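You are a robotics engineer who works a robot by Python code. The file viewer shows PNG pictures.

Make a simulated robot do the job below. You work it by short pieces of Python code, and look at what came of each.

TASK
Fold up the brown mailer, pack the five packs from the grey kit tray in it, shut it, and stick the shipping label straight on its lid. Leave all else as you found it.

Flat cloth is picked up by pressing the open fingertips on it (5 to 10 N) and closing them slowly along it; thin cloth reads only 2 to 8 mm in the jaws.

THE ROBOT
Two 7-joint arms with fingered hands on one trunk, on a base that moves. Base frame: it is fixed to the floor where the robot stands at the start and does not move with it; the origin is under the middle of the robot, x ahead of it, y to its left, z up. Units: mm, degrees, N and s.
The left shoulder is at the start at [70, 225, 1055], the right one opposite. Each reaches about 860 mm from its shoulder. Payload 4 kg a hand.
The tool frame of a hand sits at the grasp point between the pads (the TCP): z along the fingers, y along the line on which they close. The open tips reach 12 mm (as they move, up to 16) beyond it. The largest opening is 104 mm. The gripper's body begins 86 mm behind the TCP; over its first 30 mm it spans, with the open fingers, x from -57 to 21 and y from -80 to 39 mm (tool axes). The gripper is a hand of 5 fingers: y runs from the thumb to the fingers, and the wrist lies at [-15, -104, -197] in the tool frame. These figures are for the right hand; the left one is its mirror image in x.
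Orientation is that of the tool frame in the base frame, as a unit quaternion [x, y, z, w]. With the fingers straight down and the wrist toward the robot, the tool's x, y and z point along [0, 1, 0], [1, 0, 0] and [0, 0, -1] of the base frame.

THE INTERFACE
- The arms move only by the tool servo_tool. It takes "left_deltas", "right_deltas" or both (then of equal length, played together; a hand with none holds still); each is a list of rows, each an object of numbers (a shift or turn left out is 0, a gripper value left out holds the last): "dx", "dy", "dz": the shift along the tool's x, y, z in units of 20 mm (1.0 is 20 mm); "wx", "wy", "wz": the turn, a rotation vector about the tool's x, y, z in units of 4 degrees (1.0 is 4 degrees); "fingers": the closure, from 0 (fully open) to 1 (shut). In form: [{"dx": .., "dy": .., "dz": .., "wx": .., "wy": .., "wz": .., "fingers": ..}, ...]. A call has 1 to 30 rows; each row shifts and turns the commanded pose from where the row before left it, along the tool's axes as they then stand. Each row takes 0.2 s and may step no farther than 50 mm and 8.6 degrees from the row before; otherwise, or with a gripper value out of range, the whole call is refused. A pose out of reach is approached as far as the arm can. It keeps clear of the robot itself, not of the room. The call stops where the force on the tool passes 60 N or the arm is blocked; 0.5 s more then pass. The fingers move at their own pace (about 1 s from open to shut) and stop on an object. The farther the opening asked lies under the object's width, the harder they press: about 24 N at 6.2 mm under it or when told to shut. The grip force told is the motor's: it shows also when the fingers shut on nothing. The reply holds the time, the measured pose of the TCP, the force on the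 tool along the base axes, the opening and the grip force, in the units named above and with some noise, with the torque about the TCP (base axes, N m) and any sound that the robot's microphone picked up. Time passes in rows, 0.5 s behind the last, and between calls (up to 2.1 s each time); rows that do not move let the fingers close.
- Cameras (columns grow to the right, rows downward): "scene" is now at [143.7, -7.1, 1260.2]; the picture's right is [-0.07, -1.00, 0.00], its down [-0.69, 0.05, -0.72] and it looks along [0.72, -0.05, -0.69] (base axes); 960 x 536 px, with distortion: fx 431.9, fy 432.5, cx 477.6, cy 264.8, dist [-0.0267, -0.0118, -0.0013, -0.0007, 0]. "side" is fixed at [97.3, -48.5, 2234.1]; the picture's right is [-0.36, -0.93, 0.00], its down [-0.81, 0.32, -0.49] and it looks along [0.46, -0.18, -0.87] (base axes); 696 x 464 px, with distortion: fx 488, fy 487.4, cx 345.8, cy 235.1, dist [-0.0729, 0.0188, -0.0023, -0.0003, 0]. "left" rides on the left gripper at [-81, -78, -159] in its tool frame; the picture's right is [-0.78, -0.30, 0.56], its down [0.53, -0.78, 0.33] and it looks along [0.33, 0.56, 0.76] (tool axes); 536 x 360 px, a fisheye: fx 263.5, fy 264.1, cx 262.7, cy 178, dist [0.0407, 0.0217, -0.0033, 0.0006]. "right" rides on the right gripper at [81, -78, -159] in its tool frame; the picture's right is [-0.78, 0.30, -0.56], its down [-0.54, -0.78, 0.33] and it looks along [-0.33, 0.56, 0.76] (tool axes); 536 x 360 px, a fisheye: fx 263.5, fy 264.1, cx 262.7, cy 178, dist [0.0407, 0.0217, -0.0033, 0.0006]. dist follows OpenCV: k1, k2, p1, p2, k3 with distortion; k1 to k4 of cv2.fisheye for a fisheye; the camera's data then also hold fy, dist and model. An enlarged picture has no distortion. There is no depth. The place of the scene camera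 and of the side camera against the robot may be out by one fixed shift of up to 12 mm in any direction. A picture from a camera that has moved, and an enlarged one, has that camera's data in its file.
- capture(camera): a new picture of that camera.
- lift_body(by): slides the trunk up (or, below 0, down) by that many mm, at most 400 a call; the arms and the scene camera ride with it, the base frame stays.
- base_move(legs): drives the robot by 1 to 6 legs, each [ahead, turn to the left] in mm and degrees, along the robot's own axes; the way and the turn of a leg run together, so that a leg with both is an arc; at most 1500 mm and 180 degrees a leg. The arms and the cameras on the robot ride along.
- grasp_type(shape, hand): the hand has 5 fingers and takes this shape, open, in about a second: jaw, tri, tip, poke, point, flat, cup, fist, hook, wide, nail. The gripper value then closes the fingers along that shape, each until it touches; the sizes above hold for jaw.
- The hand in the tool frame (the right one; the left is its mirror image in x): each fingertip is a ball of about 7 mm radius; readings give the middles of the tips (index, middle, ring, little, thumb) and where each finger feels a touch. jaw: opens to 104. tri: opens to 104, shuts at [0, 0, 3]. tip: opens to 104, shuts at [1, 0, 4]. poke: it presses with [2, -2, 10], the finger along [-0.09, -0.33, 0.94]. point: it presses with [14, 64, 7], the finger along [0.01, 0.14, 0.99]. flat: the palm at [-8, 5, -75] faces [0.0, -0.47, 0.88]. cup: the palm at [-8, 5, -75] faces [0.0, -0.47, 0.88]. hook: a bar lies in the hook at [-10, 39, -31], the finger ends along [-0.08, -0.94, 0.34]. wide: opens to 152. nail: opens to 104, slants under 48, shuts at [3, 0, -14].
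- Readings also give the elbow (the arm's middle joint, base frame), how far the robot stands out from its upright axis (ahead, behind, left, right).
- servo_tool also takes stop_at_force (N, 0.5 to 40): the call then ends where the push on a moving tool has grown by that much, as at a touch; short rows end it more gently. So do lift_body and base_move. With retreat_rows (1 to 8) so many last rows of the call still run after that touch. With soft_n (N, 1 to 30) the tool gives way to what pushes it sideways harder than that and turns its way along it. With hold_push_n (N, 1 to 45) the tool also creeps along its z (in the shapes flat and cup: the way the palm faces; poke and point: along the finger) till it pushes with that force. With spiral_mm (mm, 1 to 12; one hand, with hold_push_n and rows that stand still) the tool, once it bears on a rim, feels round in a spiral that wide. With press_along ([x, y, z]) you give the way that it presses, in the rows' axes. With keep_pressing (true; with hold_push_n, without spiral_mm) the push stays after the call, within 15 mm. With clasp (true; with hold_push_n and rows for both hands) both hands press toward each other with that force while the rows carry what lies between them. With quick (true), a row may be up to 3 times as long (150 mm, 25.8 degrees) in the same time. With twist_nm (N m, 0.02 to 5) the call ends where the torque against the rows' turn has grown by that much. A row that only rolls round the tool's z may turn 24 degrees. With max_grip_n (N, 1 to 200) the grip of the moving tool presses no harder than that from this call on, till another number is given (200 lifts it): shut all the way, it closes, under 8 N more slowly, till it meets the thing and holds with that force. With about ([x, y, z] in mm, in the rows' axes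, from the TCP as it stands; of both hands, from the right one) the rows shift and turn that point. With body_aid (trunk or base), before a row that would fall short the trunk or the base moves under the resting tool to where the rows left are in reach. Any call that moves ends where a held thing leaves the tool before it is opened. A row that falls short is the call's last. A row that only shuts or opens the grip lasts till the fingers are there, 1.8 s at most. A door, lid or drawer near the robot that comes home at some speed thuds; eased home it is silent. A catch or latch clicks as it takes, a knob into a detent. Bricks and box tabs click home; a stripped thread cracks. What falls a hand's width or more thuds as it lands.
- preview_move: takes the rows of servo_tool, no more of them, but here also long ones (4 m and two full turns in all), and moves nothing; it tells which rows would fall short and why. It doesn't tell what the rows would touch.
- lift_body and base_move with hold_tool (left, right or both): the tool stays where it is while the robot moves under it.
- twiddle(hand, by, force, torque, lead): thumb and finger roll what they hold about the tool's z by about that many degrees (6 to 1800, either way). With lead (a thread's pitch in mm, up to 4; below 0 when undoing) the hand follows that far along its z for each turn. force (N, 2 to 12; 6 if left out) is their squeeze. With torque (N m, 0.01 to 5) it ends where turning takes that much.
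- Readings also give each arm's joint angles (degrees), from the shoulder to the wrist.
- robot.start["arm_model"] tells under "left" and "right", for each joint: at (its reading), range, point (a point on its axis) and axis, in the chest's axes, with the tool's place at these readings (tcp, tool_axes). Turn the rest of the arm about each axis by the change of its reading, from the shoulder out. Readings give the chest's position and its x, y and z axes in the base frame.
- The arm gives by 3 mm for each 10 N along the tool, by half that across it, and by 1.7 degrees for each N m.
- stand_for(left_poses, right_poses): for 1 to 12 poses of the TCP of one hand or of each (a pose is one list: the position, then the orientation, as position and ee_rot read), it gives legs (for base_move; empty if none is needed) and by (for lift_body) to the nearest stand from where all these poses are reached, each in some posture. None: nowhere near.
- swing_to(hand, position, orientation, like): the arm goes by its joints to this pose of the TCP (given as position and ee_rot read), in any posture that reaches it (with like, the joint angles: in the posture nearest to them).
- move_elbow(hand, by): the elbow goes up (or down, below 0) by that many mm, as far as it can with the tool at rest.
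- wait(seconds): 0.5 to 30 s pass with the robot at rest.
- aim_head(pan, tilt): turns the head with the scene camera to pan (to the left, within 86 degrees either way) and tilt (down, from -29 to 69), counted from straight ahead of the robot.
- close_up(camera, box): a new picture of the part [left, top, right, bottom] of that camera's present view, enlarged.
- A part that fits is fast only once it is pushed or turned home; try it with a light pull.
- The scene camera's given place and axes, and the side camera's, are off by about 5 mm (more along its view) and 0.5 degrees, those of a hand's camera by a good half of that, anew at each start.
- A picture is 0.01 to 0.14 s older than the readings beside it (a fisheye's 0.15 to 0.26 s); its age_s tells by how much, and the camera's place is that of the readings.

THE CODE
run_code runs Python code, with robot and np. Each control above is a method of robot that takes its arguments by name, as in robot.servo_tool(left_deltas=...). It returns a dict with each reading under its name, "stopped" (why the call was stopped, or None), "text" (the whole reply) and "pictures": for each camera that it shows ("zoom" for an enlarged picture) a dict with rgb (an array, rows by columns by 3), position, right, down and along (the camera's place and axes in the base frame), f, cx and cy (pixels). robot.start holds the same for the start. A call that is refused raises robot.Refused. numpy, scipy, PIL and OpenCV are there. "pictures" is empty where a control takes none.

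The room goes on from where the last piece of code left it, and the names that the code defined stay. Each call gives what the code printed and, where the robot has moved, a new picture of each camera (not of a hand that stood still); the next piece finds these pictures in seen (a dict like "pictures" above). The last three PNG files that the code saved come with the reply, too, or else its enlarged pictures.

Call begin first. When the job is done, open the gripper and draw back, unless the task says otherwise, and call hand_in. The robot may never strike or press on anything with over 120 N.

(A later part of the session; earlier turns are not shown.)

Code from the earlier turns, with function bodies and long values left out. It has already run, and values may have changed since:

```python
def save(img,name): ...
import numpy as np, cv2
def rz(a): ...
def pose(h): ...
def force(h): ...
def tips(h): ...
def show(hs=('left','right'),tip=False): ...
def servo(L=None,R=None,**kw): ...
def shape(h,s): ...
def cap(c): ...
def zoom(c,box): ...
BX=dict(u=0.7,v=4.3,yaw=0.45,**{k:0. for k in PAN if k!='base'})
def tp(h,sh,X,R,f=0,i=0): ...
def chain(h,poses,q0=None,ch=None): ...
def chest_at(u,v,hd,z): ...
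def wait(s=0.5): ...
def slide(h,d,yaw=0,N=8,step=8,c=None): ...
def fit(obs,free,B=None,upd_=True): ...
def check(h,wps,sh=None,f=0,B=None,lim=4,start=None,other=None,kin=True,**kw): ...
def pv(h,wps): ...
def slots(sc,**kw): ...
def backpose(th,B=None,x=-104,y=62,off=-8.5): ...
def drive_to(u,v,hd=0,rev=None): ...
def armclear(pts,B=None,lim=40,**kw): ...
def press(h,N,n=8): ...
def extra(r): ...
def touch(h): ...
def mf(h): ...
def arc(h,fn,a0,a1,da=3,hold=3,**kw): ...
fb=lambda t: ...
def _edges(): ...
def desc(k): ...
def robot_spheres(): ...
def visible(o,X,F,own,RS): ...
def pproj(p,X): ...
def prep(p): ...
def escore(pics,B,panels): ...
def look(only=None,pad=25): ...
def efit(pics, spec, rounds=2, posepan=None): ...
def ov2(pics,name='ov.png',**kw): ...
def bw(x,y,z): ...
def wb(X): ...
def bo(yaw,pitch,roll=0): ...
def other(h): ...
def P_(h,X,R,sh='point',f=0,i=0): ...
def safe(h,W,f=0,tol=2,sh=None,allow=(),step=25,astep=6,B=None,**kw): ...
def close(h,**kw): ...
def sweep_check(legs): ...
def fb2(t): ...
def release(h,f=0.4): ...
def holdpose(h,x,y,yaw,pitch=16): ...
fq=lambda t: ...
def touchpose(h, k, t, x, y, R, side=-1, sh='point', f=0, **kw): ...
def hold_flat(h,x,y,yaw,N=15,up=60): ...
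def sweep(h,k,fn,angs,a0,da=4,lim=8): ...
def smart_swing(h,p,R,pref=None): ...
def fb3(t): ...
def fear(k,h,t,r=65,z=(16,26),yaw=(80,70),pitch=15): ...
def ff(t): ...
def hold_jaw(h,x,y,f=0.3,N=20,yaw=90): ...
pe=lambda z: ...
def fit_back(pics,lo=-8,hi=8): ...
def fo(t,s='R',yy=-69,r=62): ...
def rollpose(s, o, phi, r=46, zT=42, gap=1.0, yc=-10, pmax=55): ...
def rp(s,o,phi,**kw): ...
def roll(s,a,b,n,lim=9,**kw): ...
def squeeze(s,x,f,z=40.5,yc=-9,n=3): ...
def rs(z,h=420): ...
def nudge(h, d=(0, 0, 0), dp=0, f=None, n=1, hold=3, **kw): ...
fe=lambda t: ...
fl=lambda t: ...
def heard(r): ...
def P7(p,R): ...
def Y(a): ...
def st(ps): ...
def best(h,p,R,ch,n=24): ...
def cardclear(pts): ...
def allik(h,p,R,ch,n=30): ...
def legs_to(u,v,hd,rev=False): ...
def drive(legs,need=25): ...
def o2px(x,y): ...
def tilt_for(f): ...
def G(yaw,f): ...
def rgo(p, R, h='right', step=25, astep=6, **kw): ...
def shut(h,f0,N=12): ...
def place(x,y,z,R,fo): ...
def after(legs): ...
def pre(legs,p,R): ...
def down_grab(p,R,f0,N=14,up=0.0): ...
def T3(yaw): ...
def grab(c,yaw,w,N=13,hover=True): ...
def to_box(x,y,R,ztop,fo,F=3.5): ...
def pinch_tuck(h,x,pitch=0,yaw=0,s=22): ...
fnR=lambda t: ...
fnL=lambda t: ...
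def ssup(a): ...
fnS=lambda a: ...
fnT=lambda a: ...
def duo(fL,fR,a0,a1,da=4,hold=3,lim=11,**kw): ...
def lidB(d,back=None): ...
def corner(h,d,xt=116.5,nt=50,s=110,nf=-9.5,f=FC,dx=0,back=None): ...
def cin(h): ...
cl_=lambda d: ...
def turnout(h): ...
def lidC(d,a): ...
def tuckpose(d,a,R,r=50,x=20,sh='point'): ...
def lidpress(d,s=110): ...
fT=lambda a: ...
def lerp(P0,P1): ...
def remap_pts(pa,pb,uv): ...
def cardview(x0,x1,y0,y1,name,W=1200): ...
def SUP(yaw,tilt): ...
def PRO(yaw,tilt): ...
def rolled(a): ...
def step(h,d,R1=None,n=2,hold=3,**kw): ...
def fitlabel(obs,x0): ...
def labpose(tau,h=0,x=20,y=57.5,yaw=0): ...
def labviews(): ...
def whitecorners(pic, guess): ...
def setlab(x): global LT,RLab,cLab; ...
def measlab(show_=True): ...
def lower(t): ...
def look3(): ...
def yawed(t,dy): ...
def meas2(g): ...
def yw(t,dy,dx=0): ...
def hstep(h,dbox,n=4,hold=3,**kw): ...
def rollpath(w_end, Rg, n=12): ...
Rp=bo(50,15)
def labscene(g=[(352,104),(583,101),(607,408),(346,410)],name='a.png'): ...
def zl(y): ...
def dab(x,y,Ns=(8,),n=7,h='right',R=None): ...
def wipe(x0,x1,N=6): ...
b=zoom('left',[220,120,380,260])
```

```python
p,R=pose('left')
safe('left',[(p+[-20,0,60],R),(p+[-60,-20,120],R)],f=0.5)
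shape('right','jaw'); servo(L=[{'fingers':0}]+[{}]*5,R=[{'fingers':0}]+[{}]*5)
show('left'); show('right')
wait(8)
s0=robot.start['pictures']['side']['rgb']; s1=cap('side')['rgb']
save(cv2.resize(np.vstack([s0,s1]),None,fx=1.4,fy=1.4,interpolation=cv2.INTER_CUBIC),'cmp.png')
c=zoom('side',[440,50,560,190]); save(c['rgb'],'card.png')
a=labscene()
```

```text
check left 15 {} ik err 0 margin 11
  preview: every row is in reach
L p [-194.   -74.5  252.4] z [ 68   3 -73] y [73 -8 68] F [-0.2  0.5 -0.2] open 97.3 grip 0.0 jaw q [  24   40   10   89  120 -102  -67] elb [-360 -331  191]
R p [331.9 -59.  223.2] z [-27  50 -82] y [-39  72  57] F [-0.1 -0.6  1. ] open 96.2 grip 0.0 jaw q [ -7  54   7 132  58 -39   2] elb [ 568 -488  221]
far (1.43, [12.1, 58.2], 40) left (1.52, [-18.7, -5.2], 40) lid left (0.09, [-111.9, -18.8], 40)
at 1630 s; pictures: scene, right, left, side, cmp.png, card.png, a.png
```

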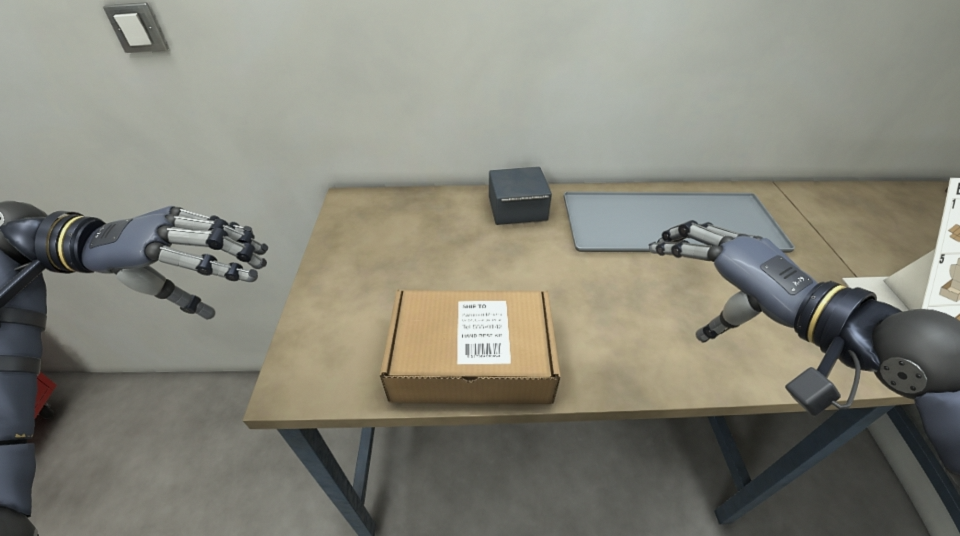

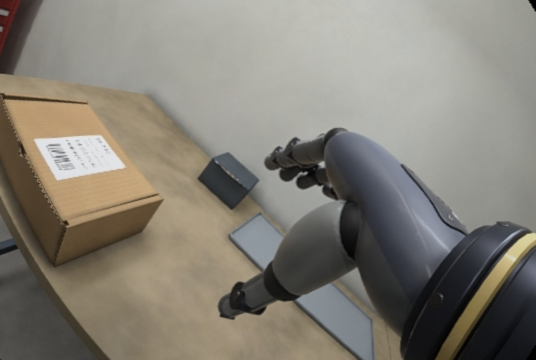

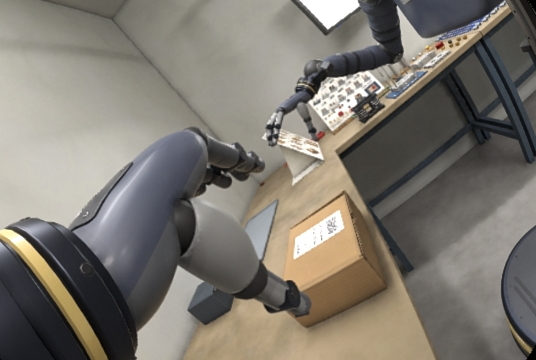

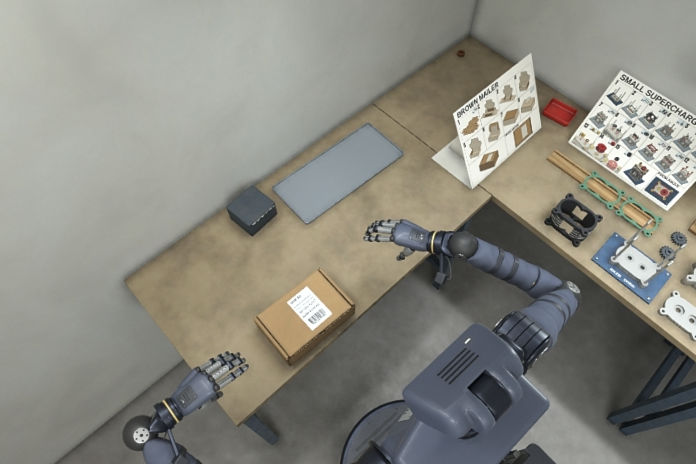

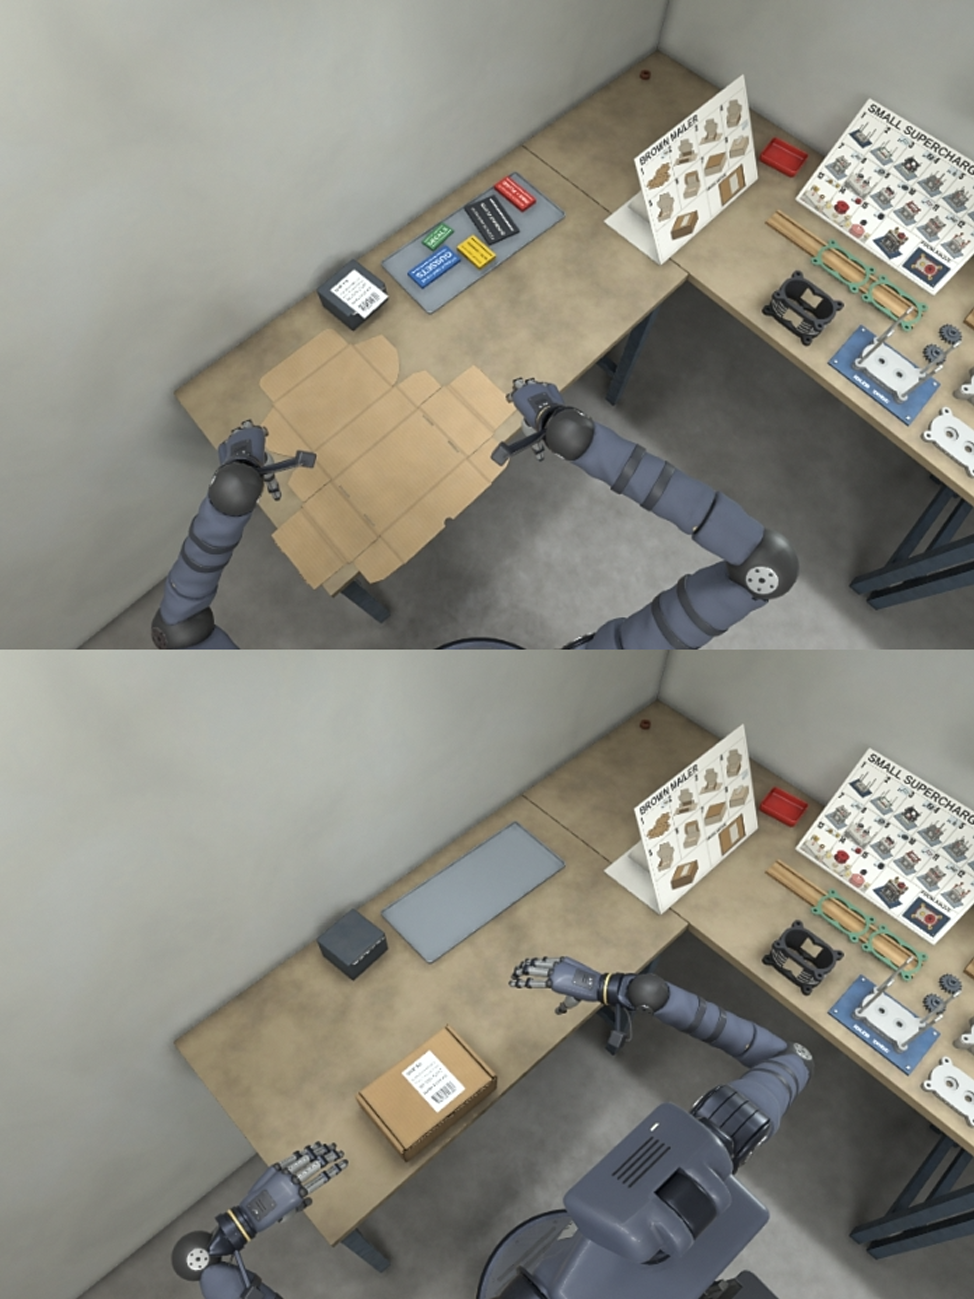

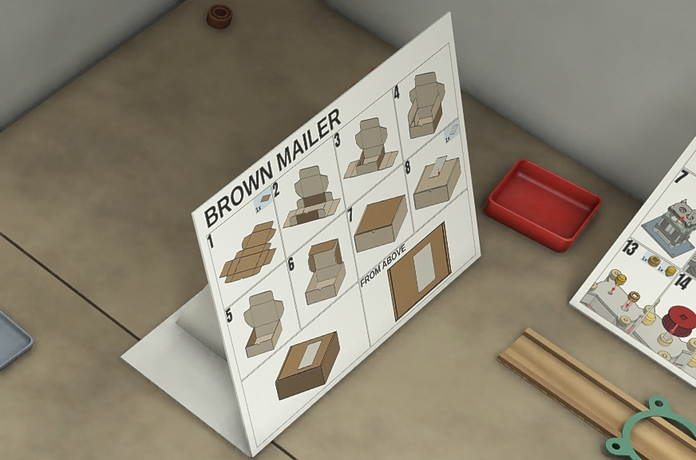

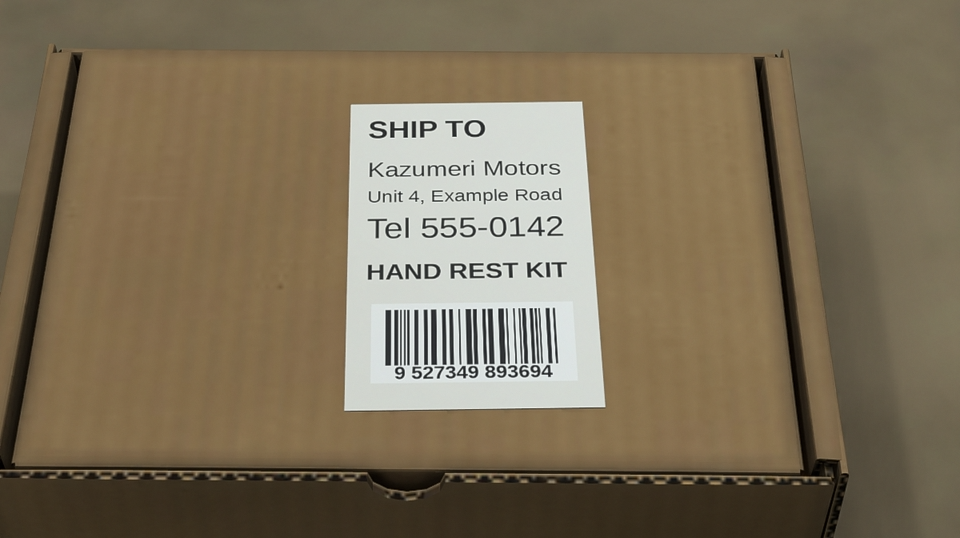

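```python
a0=a['rgb'].copy()
wait(30); a1=labscene(name='a.png')['rgb']; wait(30); a2=labscene(name='a.png')['rgb']
def shift(u,v):
    f=lambda im: cv2.cvtColor(im[280:430,330:620],cv2.COLOR_RGB2GRAY).astype(np.float32)
    return np.round(cv2.phaseCorrelate(f(u),f(v))[0],2)
print(shift(a0,a1),shift(a1,a2))
```

```text
far (1.4, [18.3, 58.3], 40) left (1.53, [-18.7, -2.8], 40) lid left (0.09, [-111.9, 1.1], 40)
far (1.36, [12.1, 58.2], 40) left (1.52, [-18.7, -2.8], 40) lid left (0.09, [-111.9, 1.1], 40)
[0. 0.] [-0. -0.]
at 1693 s; pictures: scene, side, a.png
```

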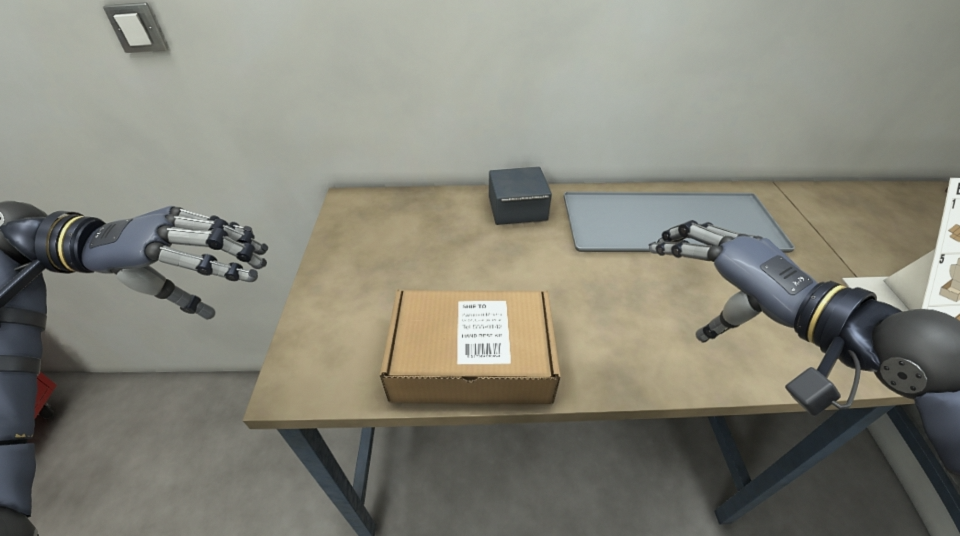

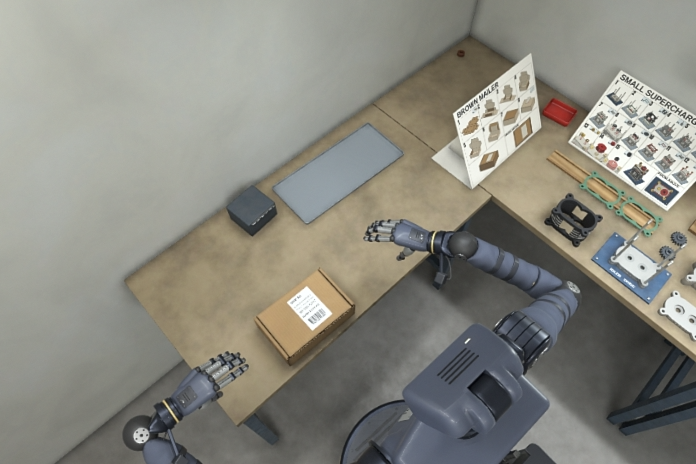

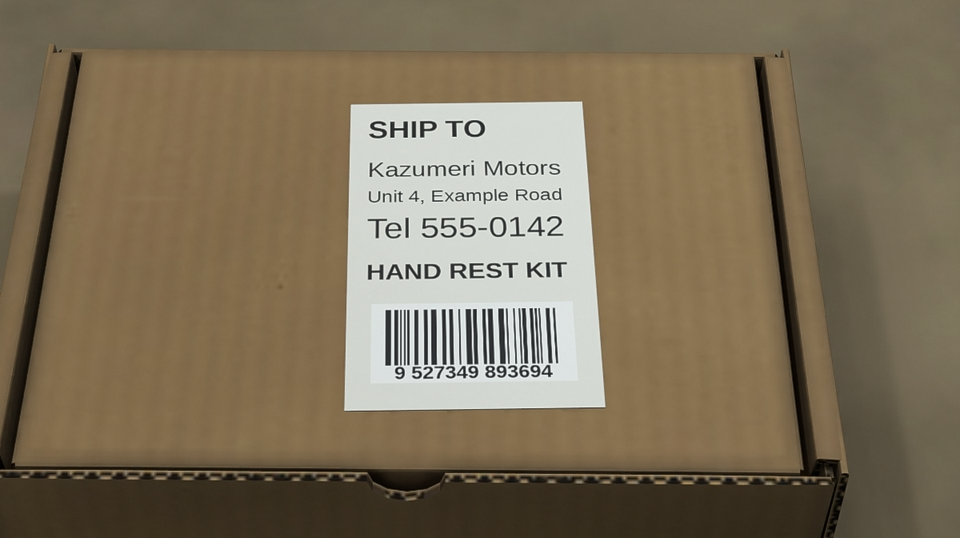

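Request:
hand_in()

```text
Handed in.
```

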